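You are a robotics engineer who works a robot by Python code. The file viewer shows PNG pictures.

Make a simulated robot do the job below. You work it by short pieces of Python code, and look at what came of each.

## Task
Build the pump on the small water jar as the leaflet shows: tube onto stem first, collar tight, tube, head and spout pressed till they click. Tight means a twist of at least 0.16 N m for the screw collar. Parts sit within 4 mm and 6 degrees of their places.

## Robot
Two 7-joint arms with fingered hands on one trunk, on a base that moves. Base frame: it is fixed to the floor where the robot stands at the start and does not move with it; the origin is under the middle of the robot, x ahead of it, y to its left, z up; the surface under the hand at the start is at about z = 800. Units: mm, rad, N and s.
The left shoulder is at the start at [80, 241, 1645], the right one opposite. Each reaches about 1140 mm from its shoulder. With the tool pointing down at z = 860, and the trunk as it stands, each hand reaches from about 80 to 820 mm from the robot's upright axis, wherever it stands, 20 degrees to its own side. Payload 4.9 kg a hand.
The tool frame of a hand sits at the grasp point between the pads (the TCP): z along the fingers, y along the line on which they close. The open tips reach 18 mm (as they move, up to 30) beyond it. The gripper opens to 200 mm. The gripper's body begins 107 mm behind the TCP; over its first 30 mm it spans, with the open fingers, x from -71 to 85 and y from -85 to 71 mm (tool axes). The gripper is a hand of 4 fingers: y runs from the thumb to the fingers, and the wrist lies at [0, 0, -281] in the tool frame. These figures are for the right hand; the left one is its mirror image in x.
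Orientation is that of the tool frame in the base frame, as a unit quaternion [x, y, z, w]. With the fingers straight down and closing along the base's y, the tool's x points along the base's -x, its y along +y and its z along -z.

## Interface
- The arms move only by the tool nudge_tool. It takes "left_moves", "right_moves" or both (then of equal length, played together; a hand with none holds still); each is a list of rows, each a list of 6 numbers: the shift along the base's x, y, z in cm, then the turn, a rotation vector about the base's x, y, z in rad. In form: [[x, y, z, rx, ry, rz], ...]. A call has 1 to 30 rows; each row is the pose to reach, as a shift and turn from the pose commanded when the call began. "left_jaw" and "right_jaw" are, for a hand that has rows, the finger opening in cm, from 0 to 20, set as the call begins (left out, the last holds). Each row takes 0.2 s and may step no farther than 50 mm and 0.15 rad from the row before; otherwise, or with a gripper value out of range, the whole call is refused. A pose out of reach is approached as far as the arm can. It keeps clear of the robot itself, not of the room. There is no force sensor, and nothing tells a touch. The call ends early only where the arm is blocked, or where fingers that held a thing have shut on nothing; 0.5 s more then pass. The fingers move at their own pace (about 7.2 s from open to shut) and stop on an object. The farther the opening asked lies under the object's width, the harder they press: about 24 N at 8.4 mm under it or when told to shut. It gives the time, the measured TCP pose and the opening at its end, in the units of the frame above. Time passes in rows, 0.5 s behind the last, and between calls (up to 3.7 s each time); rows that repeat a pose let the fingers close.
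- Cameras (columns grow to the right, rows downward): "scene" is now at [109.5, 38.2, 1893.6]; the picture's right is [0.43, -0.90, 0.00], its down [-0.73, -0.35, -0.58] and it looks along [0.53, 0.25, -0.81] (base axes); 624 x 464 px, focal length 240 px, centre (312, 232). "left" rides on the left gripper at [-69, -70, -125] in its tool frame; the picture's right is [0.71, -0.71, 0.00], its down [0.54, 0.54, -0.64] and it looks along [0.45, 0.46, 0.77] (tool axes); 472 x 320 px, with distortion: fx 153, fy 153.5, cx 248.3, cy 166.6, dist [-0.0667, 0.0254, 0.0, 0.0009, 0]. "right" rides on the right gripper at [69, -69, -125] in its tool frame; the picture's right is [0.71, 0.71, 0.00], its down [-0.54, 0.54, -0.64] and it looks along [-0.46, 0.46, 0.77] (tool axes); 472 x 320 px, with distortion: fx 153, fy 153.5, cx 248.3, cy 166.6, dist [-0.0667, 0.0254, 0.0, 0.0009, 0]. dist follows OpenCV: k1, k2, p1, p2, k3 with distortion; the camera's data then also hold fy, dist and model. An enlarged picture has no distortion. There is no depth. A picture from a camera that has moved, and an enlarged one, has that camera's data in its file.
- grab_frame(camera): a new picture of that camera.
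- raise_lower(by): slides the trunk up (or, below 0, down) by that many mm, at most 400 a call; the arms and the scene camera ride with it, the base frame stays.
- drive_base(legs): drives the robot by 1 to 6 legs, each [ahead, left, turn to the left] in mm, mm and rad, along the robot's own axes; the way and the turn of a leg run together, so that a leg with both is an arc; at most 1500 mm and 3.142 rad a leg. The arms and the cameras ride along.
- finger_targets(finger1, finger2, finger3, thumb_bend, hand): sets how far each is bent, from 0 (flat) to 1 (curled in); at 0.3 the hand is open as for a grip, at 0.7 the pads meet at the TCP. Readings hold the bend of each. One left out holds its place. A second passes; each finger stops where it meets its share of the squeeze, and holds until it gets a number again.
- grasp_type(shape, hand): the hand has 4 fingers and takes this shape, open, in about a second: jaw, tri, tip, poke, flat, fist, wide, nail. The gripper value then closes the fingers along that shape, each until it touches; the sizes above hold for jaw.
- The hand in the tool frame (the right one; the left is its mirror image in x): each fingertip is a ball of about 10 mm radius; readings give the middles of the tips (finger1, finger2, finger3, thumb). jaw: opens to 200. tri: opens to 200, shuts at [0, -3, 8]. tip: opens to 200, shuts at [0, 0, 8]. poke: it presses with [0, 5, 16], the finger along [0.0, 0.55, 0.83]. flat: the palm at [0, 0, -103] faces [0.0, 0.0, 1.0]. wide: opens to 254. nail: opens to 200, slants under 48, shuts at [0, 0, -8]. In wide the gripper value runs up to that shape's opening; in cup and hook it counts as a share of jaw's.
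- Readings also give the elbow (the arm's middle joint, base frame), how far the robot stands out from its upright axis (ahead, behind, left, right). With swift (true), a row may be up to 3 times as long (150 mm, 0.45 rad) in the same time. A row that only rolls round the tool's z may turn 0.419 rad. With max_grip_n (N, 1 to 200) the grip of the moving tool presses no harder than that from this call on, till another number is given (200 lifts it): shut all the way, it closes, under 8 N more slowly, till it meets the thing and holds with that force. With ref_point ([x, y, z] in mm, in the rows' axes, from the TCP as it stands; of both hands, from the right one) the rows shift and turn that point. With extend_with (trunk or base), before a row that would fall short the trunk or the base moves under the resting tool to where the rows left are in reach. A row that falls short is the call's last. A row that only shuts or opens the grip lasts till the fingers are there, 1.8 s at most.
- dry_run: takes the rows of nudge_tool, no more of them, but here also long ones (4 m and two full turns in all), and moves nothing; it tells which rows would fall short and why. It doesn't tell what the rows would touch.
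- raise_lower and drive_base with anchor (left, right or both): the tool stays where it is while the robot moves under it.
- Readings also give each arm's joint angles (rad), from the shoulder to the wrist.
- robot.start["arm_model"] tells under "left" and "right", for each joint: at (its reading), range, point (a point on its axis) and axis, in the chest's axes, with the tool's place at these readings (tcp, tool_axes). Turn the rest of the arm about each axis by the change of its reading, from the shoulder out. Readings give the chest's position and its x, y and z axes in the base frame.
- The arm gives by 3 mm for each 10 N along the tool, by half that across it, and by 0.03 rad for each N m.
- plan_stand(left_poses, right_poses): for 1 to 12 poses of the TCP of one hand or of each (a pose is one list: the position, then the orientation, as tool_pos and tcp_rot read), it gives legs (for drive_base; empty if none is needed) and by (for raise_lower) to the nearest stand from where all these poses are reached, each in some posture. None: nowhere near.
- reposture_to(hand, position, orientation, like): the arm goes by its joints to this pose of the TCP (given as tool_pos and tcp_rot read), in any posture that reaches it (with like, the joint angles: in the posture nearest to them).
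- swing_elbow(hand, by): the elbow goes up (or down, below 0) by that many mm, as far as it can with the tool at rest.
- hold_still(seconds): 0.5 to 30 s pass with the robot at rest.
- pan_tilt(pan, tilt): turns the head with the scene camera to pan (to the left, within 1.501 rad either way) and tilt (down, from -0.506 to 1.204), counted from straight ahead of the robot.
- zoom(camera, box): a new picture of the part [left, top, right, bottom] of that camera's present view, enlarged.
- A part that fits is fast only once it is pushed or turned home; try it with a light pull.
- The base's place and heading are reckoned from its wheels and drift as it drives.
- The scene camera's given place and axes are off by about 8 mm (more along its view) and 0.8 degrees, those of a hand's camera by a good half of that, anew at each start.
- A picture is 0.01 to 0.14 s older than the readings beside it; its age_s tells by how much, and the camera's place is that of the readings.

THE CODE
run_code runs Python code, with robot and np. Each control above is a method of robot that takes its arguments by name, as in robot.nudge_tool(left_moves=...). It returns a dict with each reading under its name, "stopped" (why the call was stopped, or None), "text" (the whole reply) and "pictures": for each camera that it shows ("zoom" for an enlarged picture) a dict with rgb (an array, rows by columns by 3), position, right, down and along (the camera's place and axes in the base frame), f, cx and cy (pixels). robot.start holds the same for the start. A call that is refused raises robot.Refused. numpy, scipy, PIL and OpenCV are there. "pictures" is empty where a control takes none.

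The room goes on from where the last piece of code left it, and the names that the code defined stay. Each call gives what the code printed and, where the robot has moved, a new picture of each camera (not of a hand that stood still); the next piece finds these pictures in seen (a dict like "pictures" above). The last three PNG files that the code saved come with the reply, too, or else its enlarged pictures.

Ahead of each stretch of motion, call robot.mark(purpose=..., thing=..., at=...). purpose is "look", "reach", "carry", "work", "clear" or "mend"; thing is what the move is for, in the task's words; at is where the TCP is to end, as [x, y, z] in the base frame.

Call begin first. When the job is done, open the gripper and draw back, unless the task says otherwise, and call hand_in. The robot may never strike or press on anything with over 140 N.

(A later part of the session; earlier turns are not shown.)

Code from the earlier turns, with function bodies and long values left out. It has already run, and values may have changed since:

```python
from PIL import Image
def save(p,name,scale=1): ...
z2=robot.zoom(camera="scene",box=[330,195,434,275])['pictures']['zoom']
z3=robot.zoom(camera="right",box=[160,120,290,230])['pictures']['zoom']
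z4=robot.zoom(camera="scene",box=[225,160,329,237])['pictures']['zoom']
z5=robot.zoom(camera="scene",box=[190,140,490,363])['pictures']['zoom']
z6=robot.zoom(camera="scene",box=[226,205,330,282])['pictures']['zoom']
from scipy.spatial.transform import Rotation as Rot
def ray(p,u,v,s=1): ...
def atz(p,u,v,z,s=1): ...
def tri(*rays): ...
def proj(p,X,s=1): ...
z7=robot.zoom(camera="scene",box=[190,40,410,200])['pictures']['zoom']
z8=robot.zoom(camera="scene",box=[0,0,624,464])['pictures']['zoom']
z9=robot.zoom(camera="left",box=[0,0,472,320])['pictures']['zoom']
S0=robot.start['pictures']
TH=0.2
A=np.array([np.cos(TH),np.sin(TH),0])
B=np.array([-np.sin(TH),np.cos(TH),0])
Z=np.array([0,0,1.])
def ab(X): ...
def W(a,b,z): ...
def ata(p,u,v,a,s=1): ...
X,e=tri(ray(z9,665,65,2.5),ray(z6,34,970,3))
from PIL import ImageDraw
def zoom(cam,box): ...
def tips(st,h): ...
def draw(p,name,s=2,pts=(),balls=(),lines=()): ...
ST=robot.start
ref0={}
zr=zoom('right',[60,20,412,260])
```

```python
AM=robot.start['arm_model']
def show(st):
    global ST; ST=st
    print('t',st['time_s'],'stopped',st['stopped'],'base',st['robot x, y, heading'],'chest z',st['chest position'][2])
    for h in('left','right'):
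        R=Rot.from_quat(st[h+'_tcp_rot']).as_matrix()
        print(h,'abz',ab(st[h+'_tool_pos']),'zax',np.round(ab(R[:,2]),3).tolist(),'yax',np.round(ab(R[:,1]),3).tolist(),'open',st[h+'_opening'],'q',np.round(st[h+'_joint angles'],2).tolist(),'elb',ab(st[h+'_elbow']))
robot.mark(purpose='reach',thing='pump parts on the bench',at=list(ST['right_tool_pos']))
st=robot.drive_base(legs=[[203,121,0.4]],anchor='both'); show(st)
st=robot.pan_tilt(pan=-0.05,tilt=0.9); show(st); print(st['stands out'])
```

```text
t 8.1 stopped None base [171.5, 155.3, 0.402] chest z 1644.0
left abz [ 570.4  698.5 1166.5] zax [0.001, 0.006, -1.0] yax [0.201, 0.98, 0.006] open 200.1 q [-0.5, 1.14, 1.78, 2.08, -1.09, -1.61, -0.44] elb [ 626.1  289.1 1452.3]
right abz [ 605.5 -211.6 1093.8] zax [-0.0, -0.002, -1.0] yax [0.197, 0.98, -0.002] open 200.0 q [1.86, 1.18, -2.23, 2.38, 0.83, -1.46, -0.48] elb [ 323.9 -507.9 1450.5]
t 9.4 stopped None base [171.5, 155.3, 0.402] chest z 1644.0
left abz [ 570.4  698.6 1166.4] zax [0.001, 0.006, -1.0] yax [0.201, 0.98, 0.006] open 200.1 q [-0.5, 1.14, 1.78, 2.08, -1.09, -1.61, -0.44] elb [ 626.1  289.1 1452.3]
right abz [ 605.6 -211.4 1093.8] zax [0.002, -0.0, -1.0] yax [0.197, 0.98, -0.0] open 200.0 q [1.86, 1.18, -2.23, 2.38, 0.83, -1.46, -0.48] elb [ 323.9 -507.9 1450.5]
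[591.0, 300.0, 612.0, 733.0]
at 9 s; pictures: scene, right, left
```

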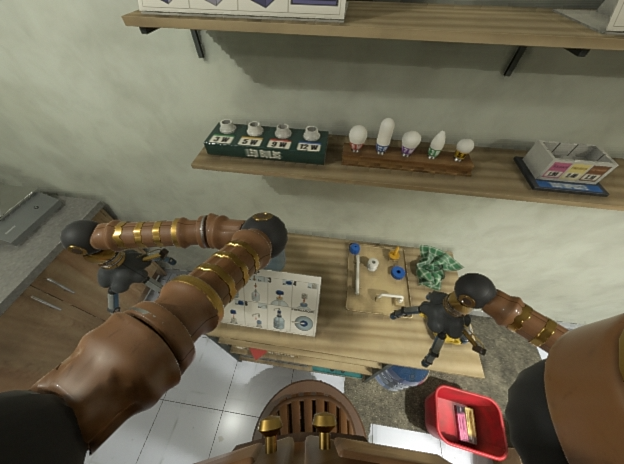

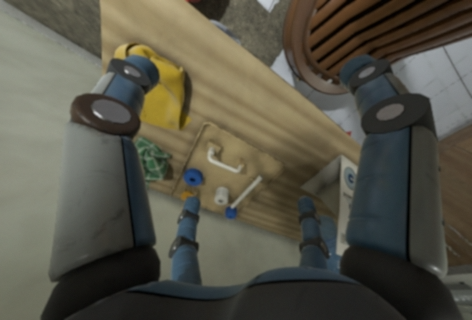

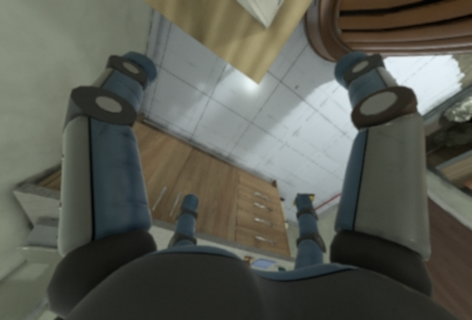

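```python
ref1={}; ST1=ST
ref1['tray']=zoom('scene',[326,238,434,319])
ref1['shelf']=zoom('scene',[180,90,400,253])
ref1['hand']=zoom('scene',[385,285,497,369])
ref1['leaf']=zoom('scene',[222,258,334,341])
ref1['rtray']=zoom('right',[160,120,290,230])
ref1['wide']=zoom('scene',[190,190,490,413])
draw(ref1['tray'],'a.png',2);draw(ref1['shelf'],'b.png',2);draw(ref1['hand'],'c.png',2,balls=[(t,10) for t in tips(ST,'right')])
```

```text
at 9 s; pictures: a.png, b.png, c.png
```

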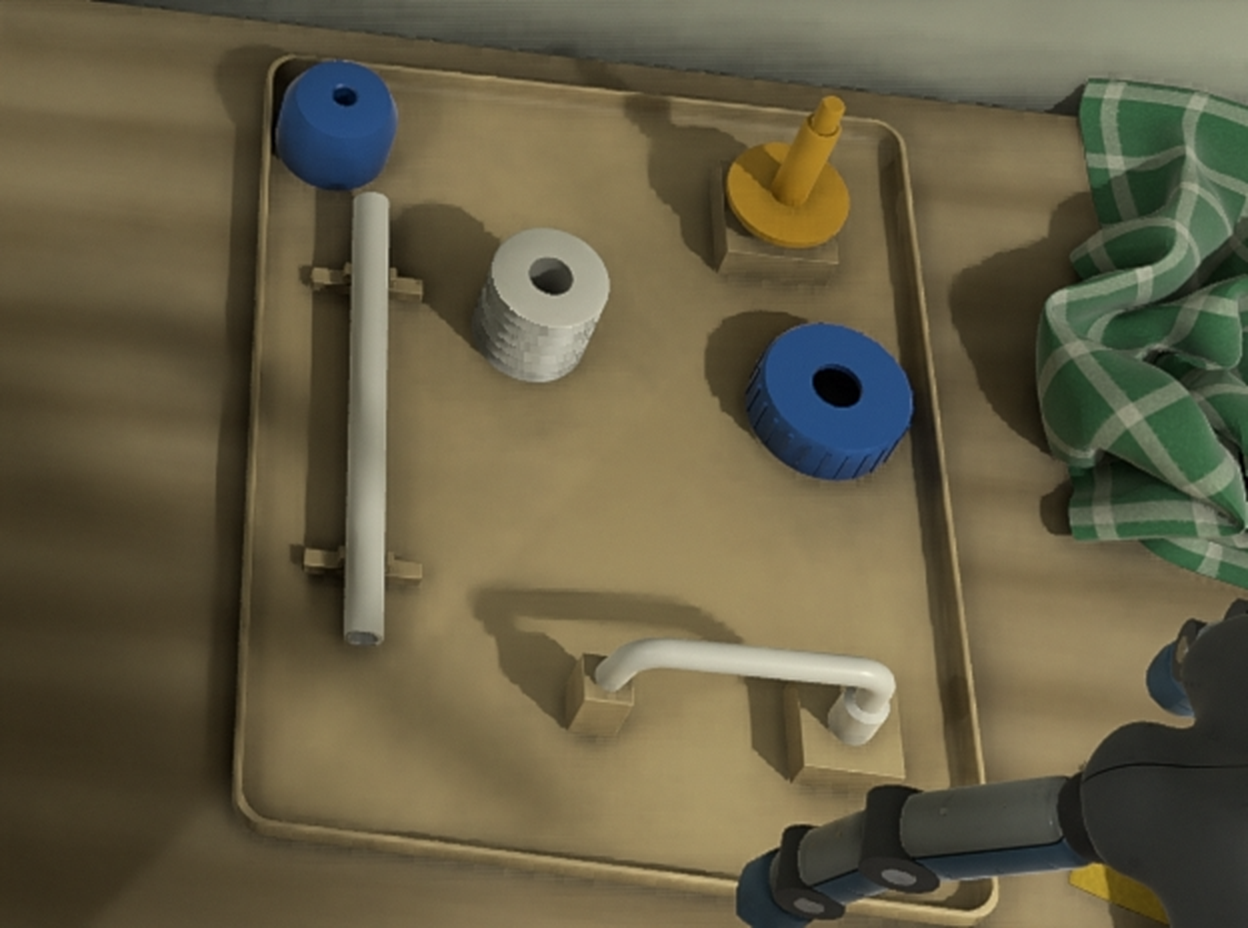

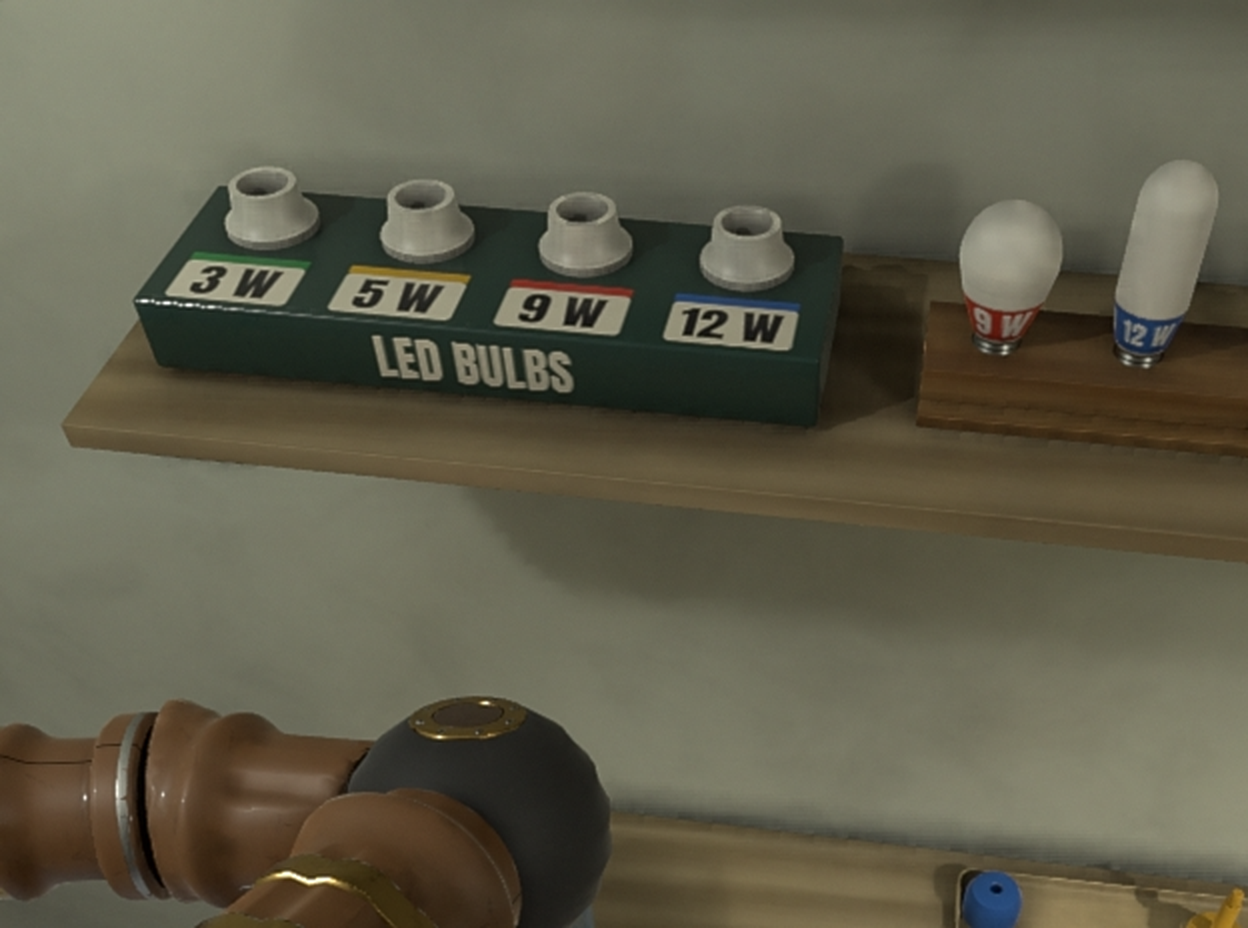

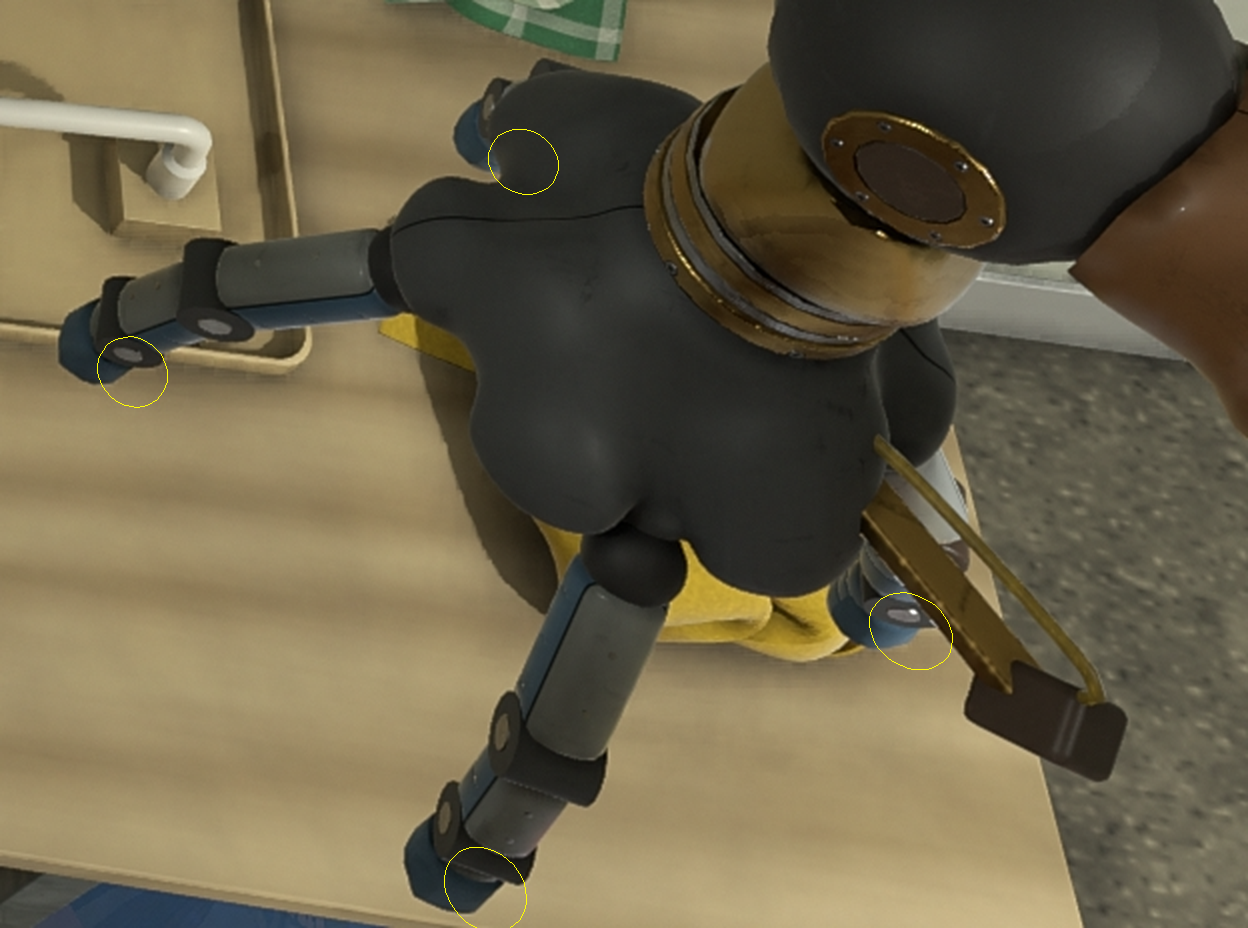

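```python
from scipy.optimize import least_squares
CAL={c:np.zeros(6) for c in('scene','right','left')}; DR=np.zeros(3)
def cor(p,cam,ep=1,cal=None,dr=None):
    c=CAL[cam] if cal is None else cal; dr=DR if dr is None else dr
    M=np.stack([p['right'],p['down'],p['along']],1).astype(float)
    pos=p['position']+M@c[:3]; M=M@Rot.from_rotvec(c[3:]).as_matrix()
    if ep==0:
        Rz=Rot.from_rotvec([0,0,dr[2]]).as_matrix(); pos=Rz@pos+[dr[0],dr[1],0]; M=Rz@M
    q=dict(p);q.update(position=pos,right=M[:,0],down=M[:,1],along=M[:,2]);return q
OBS=[]
def ob(p,cam,ep,s,d,sig=1.0):
    for k,uv in d.items(): OBS.append((p,cam,ep,k,np.array(uv,float)/s,sig))
KNOWN={}
ob(z2,'scene',0,2,{'head':(291,146),'bell':(457,307),'collar':(716,429),'tubeN':(243,601),'stem':(736,166),'blkNR':(724,757),'blkNL':(631,736),'crNR':(306,549),'crNL':(201,528)})
ob(z3,'right',0,2,{'head':(501,552),'bell':(445,461),'collar':(281,339),'tubeN':(676,320)})
ob(ref0['r2'],'right',0,2.5,{'tubeN':(973,606),'blkNR':(181,86),'blkNL':(363,177),'blkFR':(106,228),'postNR':(637,405),'postNL':(712,442)})
ob(ref1['tray'],'scene',1,2,{'head':(344,96),'bell':(550,276),'collar':(837,386),'tubeN':(363,638),'stem':(833,106),'blkNR':(904,777),'blkNL':(802,767),'postNL':(583,698),'postNR':(633,703)})
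OBS=[o for o in OBS if o[3] not in('crNR','crNL')]
ob(z7,'scene',0,2,{'shT':(116,403),'shB':(122,424),'boxL':(199,360),'boxR':(751,437),'wood':(841,443),'boxTR':(795,280)})
ob(ref1['shelf'],'scene',1,2,{'shT':(62,425),'shB':(72,446),'boxL':(160,365),'boxR':(817,425),'wood':(917,425),'boxTR':(843,237)})
for i,t in enumerate(tips(robot.start,'right')): KNOWN['t0_%d'%i]=(t,0)
for i,t in enumerate(tips(ST1,'right')): KNOWN['t1_%d'%i]=(t,1)
ob(ref0['hand'],'scene',0,2,{'t0_0':(437,788),'t0_1':(189,353)},2)
ob(ref1['hand'],'scene',1,2,{'t1_0':(450,868),'t1_1':(96,346),'t1_2':(489,136),'t1_3':(873,608)},2)
ob(ref0['rwide'],'right',0,2.5,{'t0_1':(820,605),'t0_2':(451,606)},2)
ob(ref0['rwide'],'right',0,2.5,{'t0_0':(992,168),'t0_3':(279,166)},6)
ob(z6,'scene',0,3,{'leafBR':(1458,1303),'leafBack':(1620,732)},1)
ob(ref0['rwide'],'right',0,2.5,{'leafBR':(935,448),'leafBack':(795,551)},1)
PT={}
def bundle(verbose=True):
    global DR
    names=sorted({o[3] for o in OBS if o[3] not in KNOWN})
    X0=[PT[n] if n in PT else tri(*[ray(cor(o[0],o[1],o[2]),*o[4]) for o in OBS if o[3]==n])[0] for n in names]
    cams=['scene','right','left']
    pri=np.r_[[5,5,8,.009,.009,.009],[3,3,4.5,.005,.005,.005]*2,[4,4,.005]]
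    def res(x):
        cal={c:x[6*i:6*i+6]*pri[6*i:6*i+6] for i,c in enumerate(cams)};dr=x[18:21]*pri[18:];P=dict(zip(names,x[21:].reshape(-1,3)));r=[x[:21]];cache={}
        for p,cam,ep,k,uv,sig in OBS:
            e=1 if k in KNOWN else ep
            key=(id(p),e)
            if key not in cache: cache[key]=cor(p,cam,e,cal[cam],dr)
            r.append((proj(cache[key],KNOWN[k][0] if k in KNOWN else P[k])-uv)/sig)
        return np.concatenate(r)
    x0=np.r_[np.r_[CAL['scene'],CAL['right'],CAL['left'],DR]/pri,np.ravel(X0)]
    s=least_squares(res,x0,loss='soft_l1',f_scale=2)
    for i,c in enumerate(cams): CAL[c]=s.x[6*i:6*i+6]*pri[6*i:6*i+6]
    DR=s.x[18:21]*pri[18:]
    sd=np.sqrt(np.diag(np.linalg.pinv(s.jac.T@s.jac)))
    PT.update(zip(names,s.x[21:].reshape(-1,3)))
    if verbose:
        for i,c in enumerate(cams): print(c,CAL[c]*[1,1,1,1e3,1e3,1e3],'+-',sd[6*i:6*i+6]*pri[6*i:6*i+6]*[1,1,1,1e3,1e3,1e3])
        print('drift',DR*[1,1,1e3])
        for i,n in enumerate(names): print(n,ab(PT[n]),'+-',sd[21+3*i:24+3*i])
        r=s.fun[21:].reshape(-1,2);print('rms',np.sqrt((r**2).mean()),[(o[3],o[1],q) for o,q in zip(OBS,r) if np.abs(q).max()>2])
bundle()
draw(ref1['leaf'],'a.png',2);draw(ref1['rtray'],'b.png',2)
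```

```text
scene [ 5.3  2.   3.  -5.4  5.8 -0. ] +- [3.7 3.1 2.9 3.  3.9 3.2]
right [ 0.2 -0.9  8.5  1.2 -1.6 -0.4] +- [1.4 1.4 1.8 3.9 3.9 3.5]
left [-0. -0. -0.  0. -0. -0.] +- [3.  3.  4.5 5.  5.  5. ]
drift [0.3 1.9 1.3]
bell [978.9 -90.1 852.9] +- [3.2 1.5 4.4]
blkFR [ 717.4 -241.2  964.1] +- [0.9 1.6 0.7]
blkNL [ 783.5 -193.7  823.3] +- [2.4 1.3 4.6]
blkNR [ 783.7 -233.1  824.4] +- [2.8 1.4 5.1]
boxL [ 951.   564.6 1427.9] +- [10.5 10.5  8.8]
boxR [ 953.9  181.6 1425.8] +- [8.7 3.6 6.4]
boxTR [1081.9  182.2 1465.8] +- [11.5  4.3  6.6]
collar [ 956.2 -218.4  829. ] +- [3.8 1.5 5.2]
head [1069.3    0.9  842.3] +- [3.7 2.  4.7]
leafBR [596.6 153.2 809.4] +- [2.  2.4 4.5]
leafBack [788.4 154.3 803.5] +- [3.3 2.7 5.7]
postNL [ 792.9 -104.1  837.6] +- [1.9 1.3 3.9]
postNR [ 792.3 -123.2  839.1] +- [2.  1.3 4. ]
shB [ 899.7  603.5 1405.1] +- [ 9.2 10.6  8.9]
shT [ 901.   604.2 1418.5] +- [ 9.3 10.7  8.8]
stem [1045.7 -200.2  911.3] +- [6.3 1.7 7.5]
tubeN [813.6 -18.5 819.8] +- [1.8 1.5 3.7]
wood [ 969.1  126.  1421.1] +- [8.7 3.  6.1]
rms 0.34376418555666927 []
at 9 s; pictures: a.png, b.png
```

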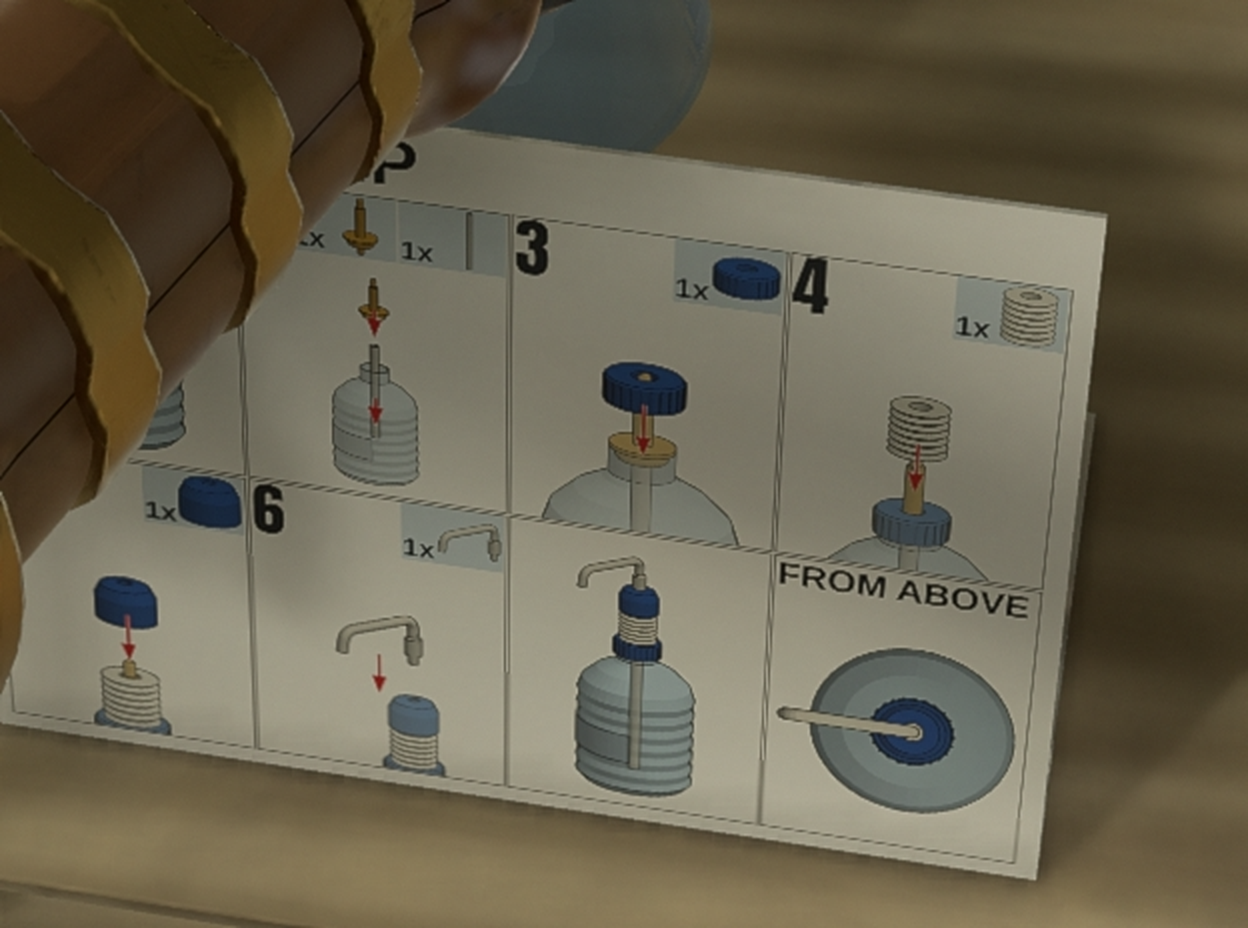

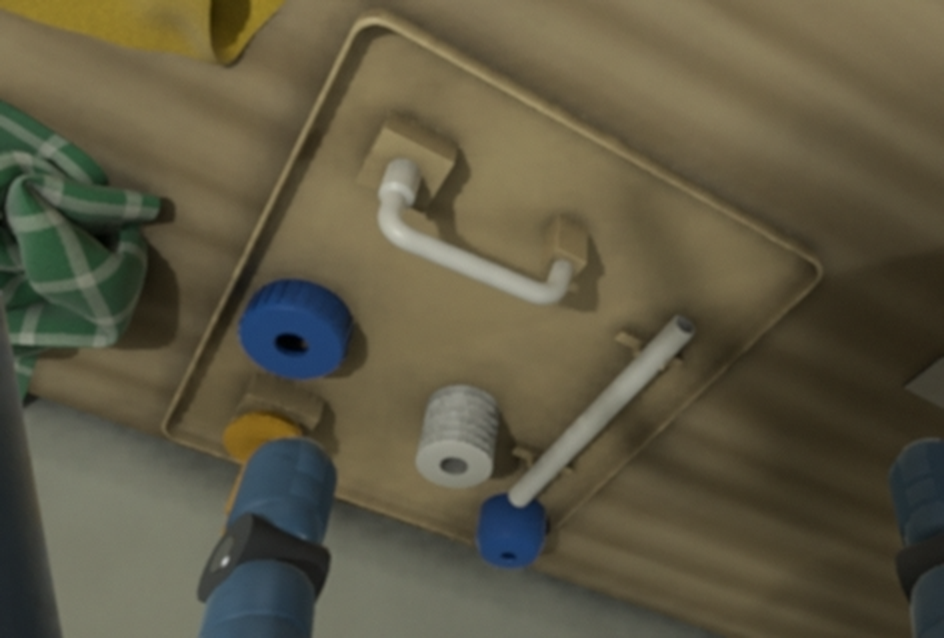

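```python
OBS=[o for o in OBS if o[3] not in('blkFR',)]
ob(ref1['leaf'],'scene',1,2,{'leafBR':(1036,880),'leafBack':(1096,414),'leafTR':(1107,214)})
ob(z6,'scene',0,3,{'leafTR':(1607,292)})
ob(ref1['rtray'],'right',1,2,{'head':(508,556),'bell':(453,465),'collar':(291,343),'tubeN':(684,324)})
bundle()
def circ(c,r,n=Z,N=48):
    n=np.array(n,float);n/=np.linalg.norm(n);e1=np.cross(n,[0.31,0.9,0.2]);e1/=np.linalg.norm(e1);e2=np.cross(n,e1);t=np.linspace(0,2*np.pi,N)[:,None]
    return np.array(c)+r*(np.cos(t)*e1+np.sin(t)*e2)
p0=cor(z4,'scene',0);p1=cor(ref1['leaf'],'scene',1)
for zz in(1020,1040,1060): print(ab(atz(p0,542,295,zz,2)))
J=atz(p0,542,295,1045,2)
Ls=[circ(J,25),circ(J-22*Z,26),circ(J-85*Z,75),circ(J-240*Z,75)]
draw(p0,'a.png',2,lines=Ls);draw(p1,'b.png',2,lines=Ls)
def chest(st): return np.array(st['chest position']),np.array(st['chest axes']).T
def fk(h,q,st=None,dz=0):
    st=st or ST; m=AM[h];R=np.eye(3);t=np.zeros(3);pts=[]
    for i in range(7):
        p=np.array(m['point'][i]);ax=np.array(m['axis'][i]);ax=ax/np.linalg.norm(ax)
        pts.append(R@p+t)
        Ri=Rot.from_rotvec(ax*(q[i]-m['at'][i])).as_matrix()
        t=R@(p-Ri@p)+t;R=R@Ri
    c,C=chest(st);c=c+dz*Z
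    return C@(R@np.array(m['tcp'])+t)+c, C@R@np.array(m['tool_axes']).T, np.array(pts)@C.T+c
for h in('left','right'):
    p,R,pts=fk(h,ST[h+'_joint angles']);print(h,p-ST[h+'_tool_pos'],(Rot.from_matrix(R)*Rot.from_quat(ST[h+'_tcp_rot']).inv()).as_rotvec()*1e3,[ab(x) for x in pts[[1,3,5]]])
```

```text
scene [ 5.3  2.3  3.  -5.6  5.4 -1.3] +- [3.6 3.  2.6 2.9 3.7 2.8]
right [ 0.1 -0.7  8.7  2.  -0.5 -1.3] +- [1.4 1.4 1.7 3.9 3.6 3.4]
left [-0.  0.  0.  0.  0. -0.] +- [3.  3.  4.5 5.  5.  5. ]
drift [0.5 1.4 1.4]
bell [979.3 -90.1 852.2] +- [2.4 1.5 3.4]
blkNL [ 783.7 -193.8  823. ] +- [2.  1.2 3.8]
blkNR [ 784.  -233.3  824. ] +- [2.3 1.3 4.1]
boxL [ 950.6  565.4 1427. ] +- [10.3 10.2  8.5]
boxR [ 954.2  182.1 1425. ] +- [8.5 3.5 6.2]
boxTR [1082.4  182.9 1465. ] +- [11.3  4.2  6.4]
collar [ 957.  -218.6  827.8] +- [2.8 1.4 3.8]
head [1069.2    1.2  842.1] +- [2.9 1.8 3.8]
leafBR [596.  152.7 809.5] +- [1.6 1.7 3.9]
leafBack [788.2 153.7 803.4] +- [2.3 1.9 4.7]
leafTR [ 748.6  152.8 1064. ] +- [3.  1.5 5.2]
postNL [ 793.  -104.2  837.1] +- [1.7 1.3 3.2]
postNR [ 792.5 -123.3  838.7] +- [1.7 1.3 3.3]
shB [ 899.2  604.1 1404.2] +- [ 8.9 10.2  8.5]
shT [ 900.5  604.9 1417.6] +- [ 9.  10.3  8.4]
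stem [1046.2 -200.1  910.7] +- [5.7 1.6 6.9]
tubeN [813.6 -18.6 819.3] +- [1.6 1.4 3. ]
wood [ 969.5  126.4 1420.3] +- [8.5 2.9 6. ]
rms 0.3457196343282693 []
[ 957.9  443.7 1020. ]
[ 938.6  433.7 1040. ]
[ 919.2  423.8 1060. ]
left [-5.3 -3.4  2.5] [ 2.3 -1.2  1.3] [array([ 230.4,  364.5, 1645. ]), array([ 627.2,  284.2, 1450.6]), array([ 563.8,  694.1, 1449.5])]
right [-4.6 -4.8  0.2] [-0.1 -0.3 -1.1] [array([ 325.8, -107.9, 1643.5]), array([ 320.7, -512.9, 1449.4]), array([ 599.5, -215. , 1374.8])]
at 9 s; pictures: a.png, b.png
```

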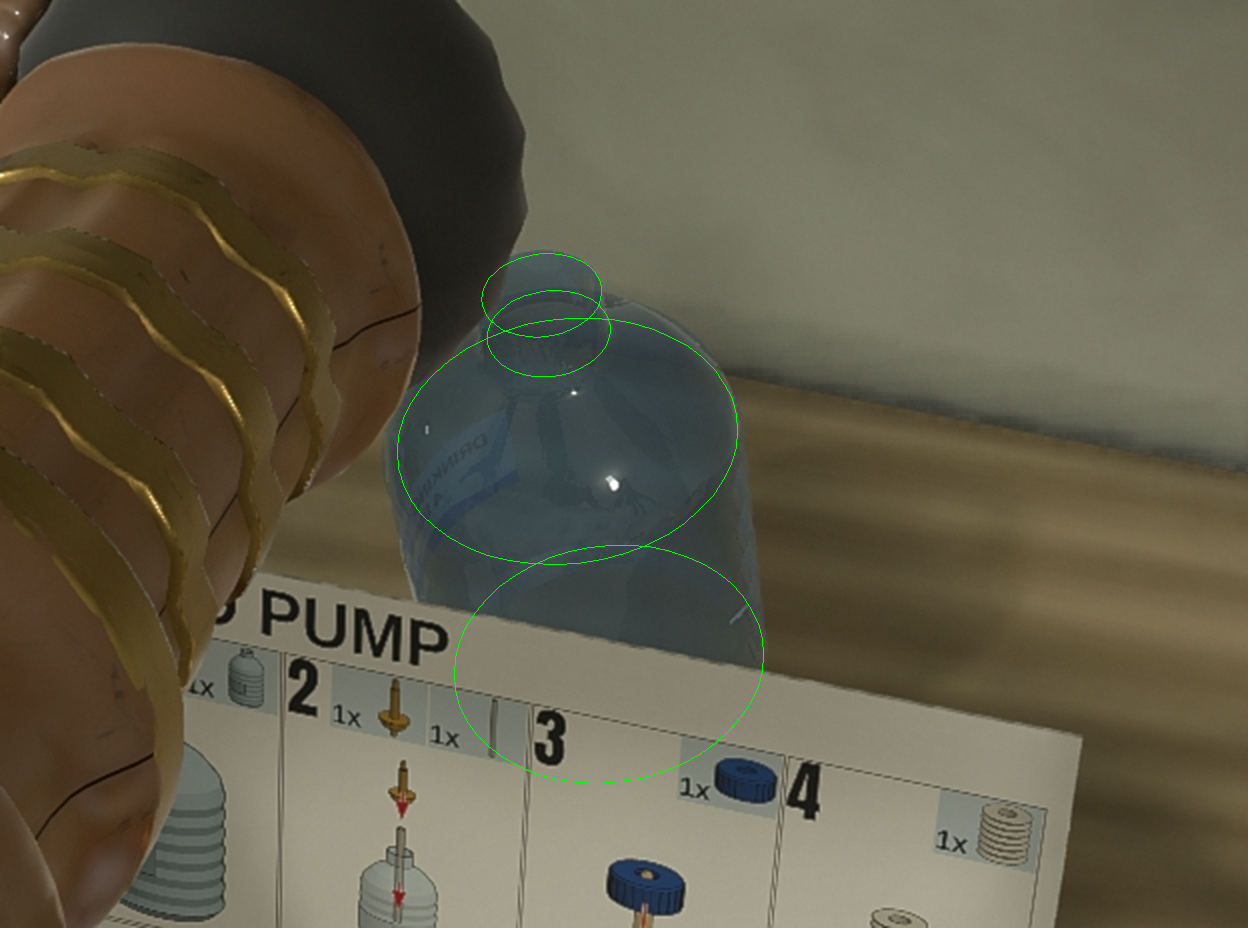

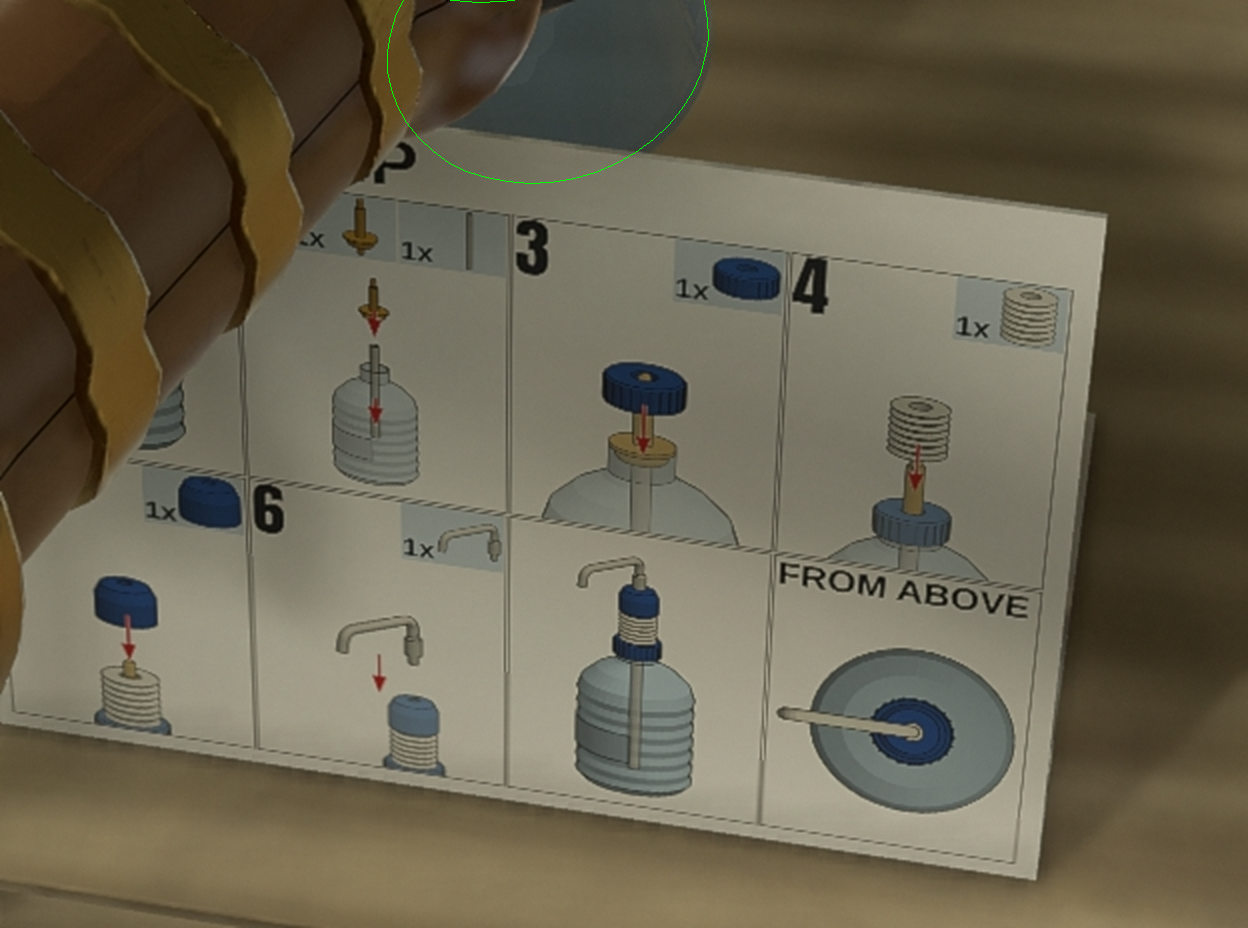

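```python
from scipy.spatial.transform import Slerp
from scipy.interpolate import PchipInterpolator
R0=Rot.from_quat([0,1,0,0])
def Rz(t): return Rot.from_rotvec([0,0,t])
def ori(roll,tilt=0,az=0):
    "deg: tool down, rolled about z (from bench axes), then leaned so that the fingers point toward bench azimuth az"
    r,t,a=np.radians([roll,tilt,az]); d=np.cos(a)*A+np.sin(a)*B
    return Rot.from_rotvec(np.cross(d,Z)*t)*Rz(TH+r)*R0
def pose(h,st=None):
    st=st or ST; return np.array(st[h+'_tool_pos'],float),Rot.from_quat(st[h+'_tcp_rot'])
CMD={h:pose(h) for h in('left','right')}
def path(h,wps,step=40,ang=0.12,n=None,start=None):
    P=[(start or CMD[h])]+list(wps)
    L=[max(np.linalg.norm(b[0]-a[0])/step,(b[1]*a[1].inv()).magnitude()/ang,1e-3) for a,b in zip(P,P[1:])]
    s=np.r_[0,np.cumsum(L)]; n=n or int(np.ceil(s[-1]))
    t=np.linspace(0,s[-1],n+1)[1:]
    pos=PchipInterpolator(s,[ab(p[0]) for p in P])(t); rs=Slerp(s,Rot.concatenate([p[1] for p in P]))(np.clip(t,0,s[-1]))
    return [(W(*pos[i]),rs[i]) for i in range(n)]
def rows(h,ps): return [list(map(float,np.r_[(p-CMD[h][0])/10,(R*CMD[h][1].inv()).as_rotvec()])) for p,R in ps]
def ik(h,p,R,q0,dz=0,w=1.0):
    rg=np.array(AM[h]['range']);q0=np.clip(q0,rg[:,0]+1e-3,rg[:,1]-1e-3)
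    def f(q):
        pp,RR,_=fk(h,q,dz=dz);return np.r_[pp-p,300*(Rot.from_matrix(RR)*R.inv()).as_rotvec(),w*(q-q0)]
    s=least_squares(f,q0,bounds=(rg[:,0],rg[:,1]));return s.x,np.linalg.norm(s.fun[:6])
qn=np.array([0.3,0.7,-1.0,1.5,0.5,-1.6,0])
for roll in(135,-45):
    for nm,p,R,dz in[('pre',W(780,10,1150),ori(roll),0),('grasp',W(918,-18,837),ori(roll),-250),('grasp',W(918,-18,837),ori(roll),-300),('up',W(790,-10,909),ori(roll,90,0),-280)]:
        q,e=ik('left',p,R,qn,dz);print(roll,nm,np.round(q,2).tolist(),round(e,1),ab(fk('left',q,dz=dz)[2][3]),'cam',ab(R.apply([-69,-70,-125])))
for nm,p,R in[('stem',W(1046,-200,880),ori(0,22,45)),('press',W(790,-10,1090),ori(0,22,45)),('jar',W(934,431,1090),ori(-45,22,0)),('collar',W(934,431,1060),ori(0)),('head',W(1069,0,845),ori(-45,22,0))]:
    q,e=ik('right',p,R,qn,-280);print(nm,np.round(q,2).tolist(),round(e,1),ab(fk('right',q,dz=-280)[2][3]),'cam',ab(R.apply([69,-69,-125])))
ps=path('left',[(W(800,400,1150),ori(-20,20,0)),(W(830,0,1130),ori(-45,15,-20))])
print(len(ps));print(robot.dry_run(left_moves=rows('left',ps)))
```

```text
135 pre [-0.05, 0.92, -1.28, 1.49, 0.89, -1.75, -1.17] 0.0 [ 595.1  378.3 1383.3] cam [  0.7  98.3 125. ]
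135 grasp [-0.39, 1.04, -1.05, 0.72, 0.85, -1.47, -1.55] 0.0 [ 612.4  254.1 1186.3] cam [  0.7  98.3 125. ]
135 grasp [-0.34, 1.07, -1.07, 0.84, 0.88, -1.56, -1.5] 0.0 [ 622.8  272.  1147.1] cam [  0.7  98.3 125. ]
135 up [-0.18, 1.03, -2.15, 1.62, -0.48, -1.89, -0.3] 0.0 [ 602.9  337.3 1115.7] cam [-125.    98.3    0.7]
-45 pre [-0.32, 0.64, -0.7, 1.49, 0.43, -1.97, 1.67] 0.0 [ 517.1  304.9 1304.5] cam [ -0.7 -98.3 125. ]
-45 grasp [-0.48, 0.96, -0.7, 0.72, 0.56, -1.55, 1.5] 0.0 [ 592.4  234.8 1163. ] cam [ -0.7 -98.3 125. ]
-45 grasp [-0.45, 0.96, -0.68, 0.84, 0.54, -1.66, 1.52] 0.0 [ 597.1  244.7 1115.1] cam [ -0.7 -98.3 125. ]
-45 up [0.13, 0.49, -1.77, 1.62, -1.1, -1.44, 2.41] 0.0 [435.9 394.1 966.8] cam [-125.   -98.3   -0.7]
stem [1.03, 0.75, -0.95, 1.43, 0.83, -1.55, -1.37] 0.0 [ 569.1 -321.2 1052. ] cam [-97.1 -97.1  79.3]
press [1.1, 0.8, -1.14, 2.4, 1.05, -2.01, -0.49] 0.0 [ 563.8 -344.  1064.7] cam [-97.1 -97.1  79.3]
jar [-0.16, 1.12, -0.88, 1.29, 0.48, -1.9, 0.38] 0.0 [ 702.8   68.  1194.2] cam [-137.3    0.    79.3]
collar [-0.21, 1.25, -0.86, 0.88, 0.85, -1.86, -0.51] 0.0 [ 711.3   92.9 1250.4] cam [-69. -69. 125.]
head [0.66, 0.69, -1.01, 1.46, 0.38, -1.51, -0.21] 0.0 [ 612.9 -208.9 1033.2] cam [-137.3    0.    79.3]
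20
{'stopped': None, 'text': 'every row is in reach\nleft fingertips at the last pose, as now bent (base frame): [[902.0, 105.0, 1148.0], [873.0, 257.0, 1134.0], [725.0, 226.0, 1097.0], [754.0, 73.0, 1111.0]]', 'every row is in reach': '', 'left fingertips at the last pose, as now bent (base frame)': [[902.0, 105.0, 1148.0], [873.0, 257.0, 1134.0], [725.0, 226.0, 1097.0], [754.0, 73.0, 1111.0]], 'pictures': {}}
at 9 s; pictures: scene
```

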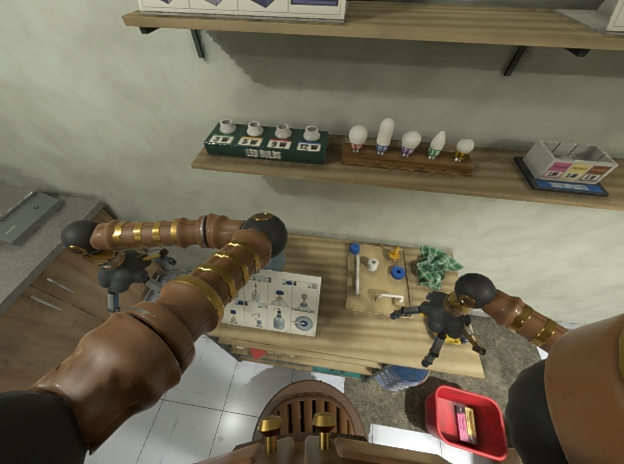

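```python
def boxd(P,lo,hi): return np.linalg.norm(np.maximum(np.maximum(np.array(lo)-P,P-np.array(hi)),0),axis=1)
def segd(P,a,b):
    a=np.array(a,float);b=np.array(b,float);t=np.clip((P-a)@(b-a)/((b-a)@(b-a)),0,1);return np.linalg.norm(P-a-t[:,None]*(b-a),axis=1)
SH=[897,1400]; JAR=np.array([934,431.])
def obst(P):
    P=np.c_[P@A,P@B,P[:,2]]
    lf=np.minimum(segd(P[:,[0,2]],[596,805],[749,1064]),segd(P[:,[0,2]],[788,803],[720,1010]))
    return {'shelf':boxd(P,[SH[0],-900,SH[1]],[1200,610,1480]),'wall':1138-P[:,0],'table':boxd(P,[545,-520,0],[1200,685,802]),
            'leaf':np.hypot(lf,np.maximum(np.maximum(152-P[:,1],P[:,1]-575),0)),
            'jar':segd(P,[*JAR,800],[*JAR,955])-80}
def handsph(h,p,M,r=60):
    S=[];sx=1 if h=='right' else -1
    for d in([1,0],[0,1],[-1,0],[0,-1]):
        d=np.array(d)
        for rr,z,rad in((57,-95,15),((57+ (45+r*.5))/2,-65,14),(45+r*.5,-35,15),(25+r*.78,-10,13)): S.append((*(d*rr),z,rad))
    S+=[(0,0,-140,70),(0,0,-200,45),(0,0,-240,42),(0,0,-281,47),(sx*72,-72,-135,24)]
    S=np.array(S,float);return S[:,:3]@M.T+p,S[:,3]
def armsph(h,q,dz=0,r=60):
    p,M,pts=fk(h,q,dz=dz);P,Rr=handsph(h,p,M,r)
    t=np.linspace(0.15,0.85,6)[:,None]
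    return np.r_[P,pts[1]+t*(pts[3]-pts[1]),pts[[3]],pts[3]+t*(pts[5]-pts[3])],np.r_[Rr,[68]*6,66,[50]*6]
def clear(P,Rr): return {k:int((v-Rr).min()) for k,v in obst(P).items()}
q0=np.array(ST['left_joint angles'])
for p,R in[(W(740,40,1130),ori(135)),(W(740,40,1130),ori(-45))]:
    q1,e=ik('left',p,R,np.array([0.2,1.1,-1.6,1.5,0.9,-1.6,0]));print(np.round(q1,2).tolist(),e)
    for t in np.linspace(0,1,9):
        q=q0+t*(q1-q0);pp,M,pts=fk('left',q);print(ab(pp),ab(pts[5]),clear(*armsph('left',q,r=110)))
draw(cor(ref1['wide'],'scene'),'a.png',2,balls=list(zip(*armsph('right',ST['right_joint angles'],r=110)))+list(zip(*armsph('left',ST['left_joint angles'],r=110))))
```

```text
[0.08, 1.14, -1.67, 1.64, 1.14, -1.5, -0.96] 0.00475294021951426
[ 564.5  696.3 1168.9] [ 563.8  694.1 1449.5] {'shelf': 203, 'wall': 444, 'table': 362, 'leaf': 156, 'jar': 328}
[ 742.9  802.3 1368.7] [ 633.4  701.8 1606.8] {'shelf': 135, 'wall': 292, 'table': 507, 'leaf': 282, 'jar': 425}
[ 887.9  774.  1607.9] [ 686.3  643.6 1753.4] {'shelf': 125, 'wall': 179, 'table': 613, 'leaf': 363, 'jar': 461}
[ 985.4  614.5 1796.8] [ 725.2  529.5 1858.7] {'shelf': 178, 'wall': 118, 'table': 624, 'leaf': 373, 'jar': 466}
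[1031.5  377.  1864.7] [ 753.   381.4 1899.3] {'shelf': 177, 'wall': 93, 'table': 628, 'leaf': 377, 'jar': 467}
[1026.6  142.5 1787.6] [ 771.   229.5 1864.2] {'shelf': 178, 'wall': 64, 'table': 626, 'leaf': 374, 'jar': 464}
[ 972.7  -13.  1594.1] [ 777.5  105.6 1757.3] {'shelf': 19, 'wall': 92, 'table': 617, 'leaf': 367, 'jar': 457}
[ 874.   -46.7 1350.1] [ 768.7   36.9 1596.5] {'shelf': -15, 'wall': 175, 'table': 490, 'leaf': 269, 'jar': 447}
[ 740.   40. 1130.] [ 739.9   40.  1410.7] {'shelf': 109, 'wall': 306, 'table': 324, 'leaf': 95, 'jar': 288}
[-0.01, 0.69, -1.14, 1.64, 0.66, -1.89, 1.87] 0.00798673799144588
[ 564.5  696.3 1168.9] [ 563.8  694.1 1449.5] {'shelf': 203, 'wall': 444, 'table': 362, 'leaf': 156, 'jar': 328}
[ 699.7  784.9 1306. ] [ 623.2  706.3 1564.4] {'shelf': 155, 'wall': 321, 'table': 466, 'leaf': 234, 'jar': 382}
[ 829.1  779.8 1453.8] [ 683.3  667.8 1665.9] {'shelf': 85, 'wall': 206, 'table': 564, 'leaf': 322, 'jar': 431}
[ 940.1  684.3 1563.7] [ 741.   585.6 1735.3] {'shelf': 20, 'wall': 113, 'table': 551, 'leaf': 313, 'jar': 422}
[1015.7  525.8 1600.9] [ 790.2  472.5 1759.3] {'shelf': 41, 'wall': 53, 'table': 536, 'leaf': 301, 'jar': 413}
[1039.   345.6 1553.9] [ 822.5  345.2 1732.5] {'shelf': -2, 'wall': 36, 'table': 517, 'leaf': 289, 'jar': 404}
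[ 998.8  186.  1436.9] [ 829.   220.8 1657.6] {'shelf': -15, 'wall': 69, 'table': 494, 'leaf': 277, 'jar': 371}
[ 894.8   79.1 1282.5] [ 802.6  115.1 1545.1] {'shelf': -21, 'wall': 157, 'table': 441, 'leaf': 191, 'jar': 329}
[ 740.   40. 1130.] [ 740.    40.  1410.7] {'shelf': 109, 'wall': 306, 'table': 324, 'leaf': 95, 'jar': 288}
at 9 s; pictures: a.png
```

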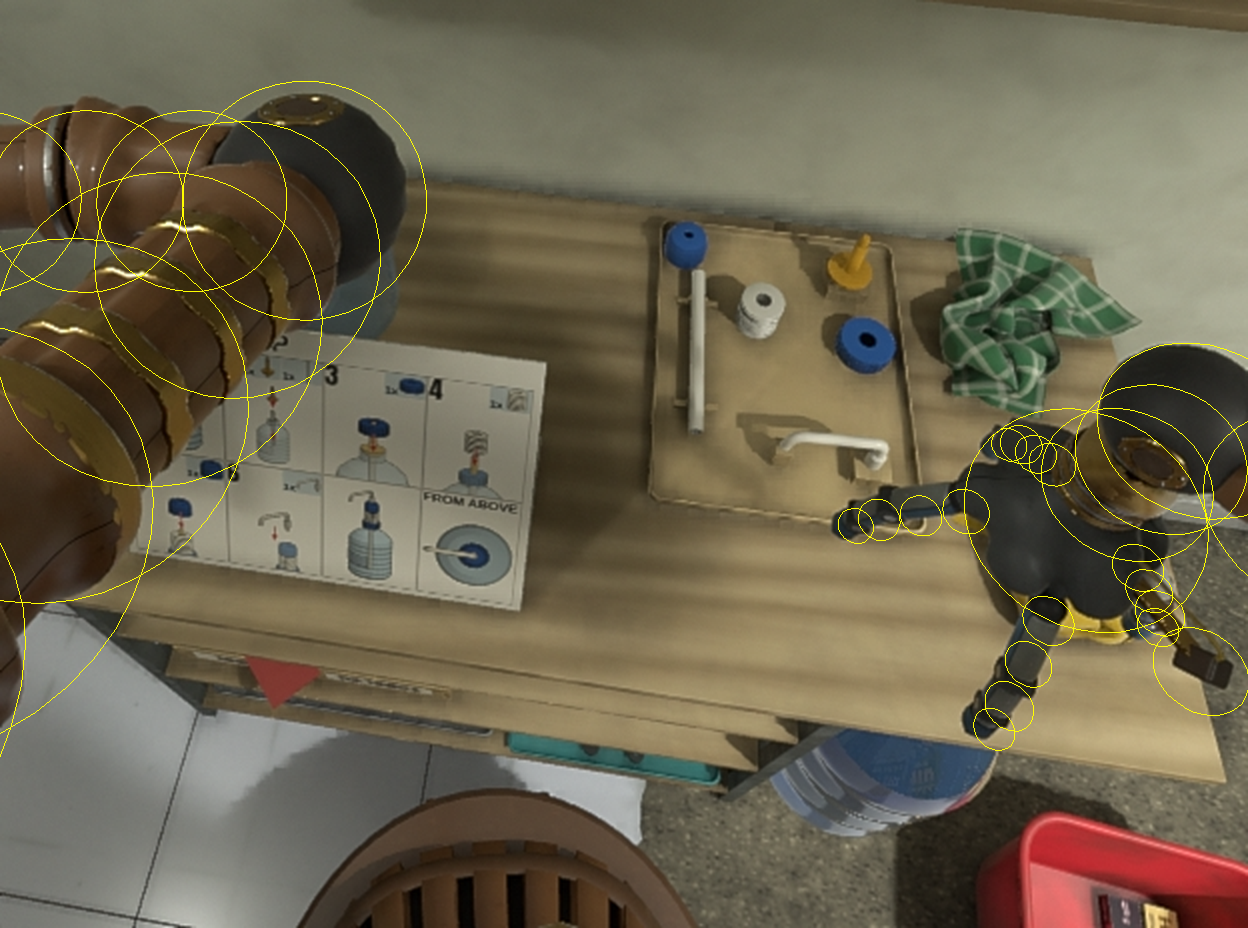

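```python
p,R=W(630,120,1175),ori(100)
q1,e=ik('left',p,R,np.array([0.3,1.15,-1.75,1.8,1.0,-1.5,0]));print(np.round(q1,2).tolist(),e,ab(fk('left',q1)[2][3]))
robot.mark(purpose='reach',thing='tube',at=list(map(float,W(918,-18,837))))
try:
    st=robot.reposture_to(hand='left',position=list(map(float,p)),orientation=list(map(float,R.as_quat())),like=list(map(float,q1)));show(st)
    CMD['left']=(p,R)
except robot.Refused as e: print('refused',e)
```

```text
[0.27, 1.35, -1.89, 2.09, 1.22, -1.41, -1.29] 0.006708968567592832 [ 634.6  527.  1536. ]
t 23.6 stopped None base [171.5, 155.3, 0.402] chest z 1644.7
left abz [ 630.3  120.4 1174.3] zax [-0.003, -0.003, -1.0] yax [-0.984, -0.179, 0.003] open 200.1 q [0.28, 1.33, -1.87, 2.1, 1.2, -1.44, -1.28] elb [ 631.5  531.4 1527. ]
right abz [ 605.6 -211.6 1093.7] zax [0.002, -0.0, -1.0] yax [0.197, 0.98, -0.0] open 200.0 q [1.86, 1.18, -2.23, 2.38, 0.83, -1.46, -0.48] elb [ 323.9 -507.9 1450.5]
at 24 s; pictures: scene, left
```

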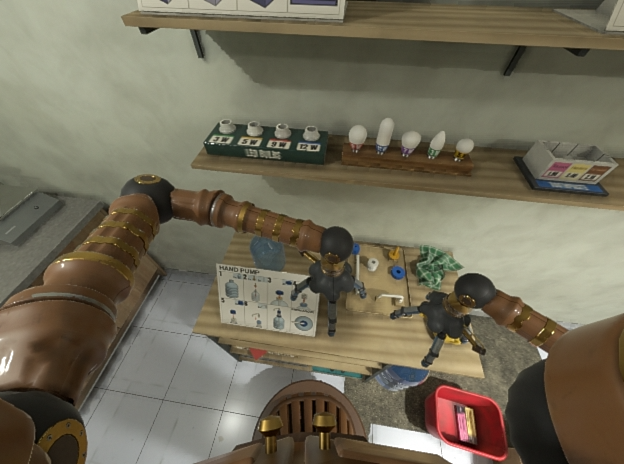

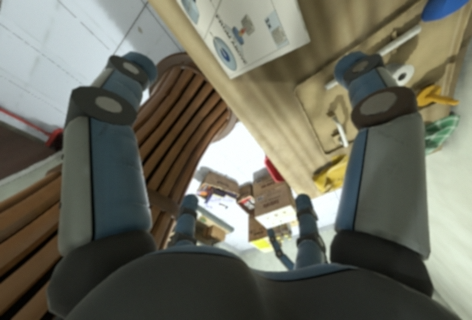

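```python
ST2=ST
ref2={'jar':zoom('scene',[215,218,319,295]),'leaf':zoom('scene',[212,258,324,341]),'lw':zoom('left',[60,20,412,260]),'lstem':zoom('left',[380,55,472,125])}
draw(cor(ref2['jar'],'scene'),'a.png',2.5);draw(ref2['leaf'],'b.png',2.5);draw(ref2['lstem'],'c.png',2.5)
```

```text
at 24 s; pictures: a.png, b.png, c.png
```

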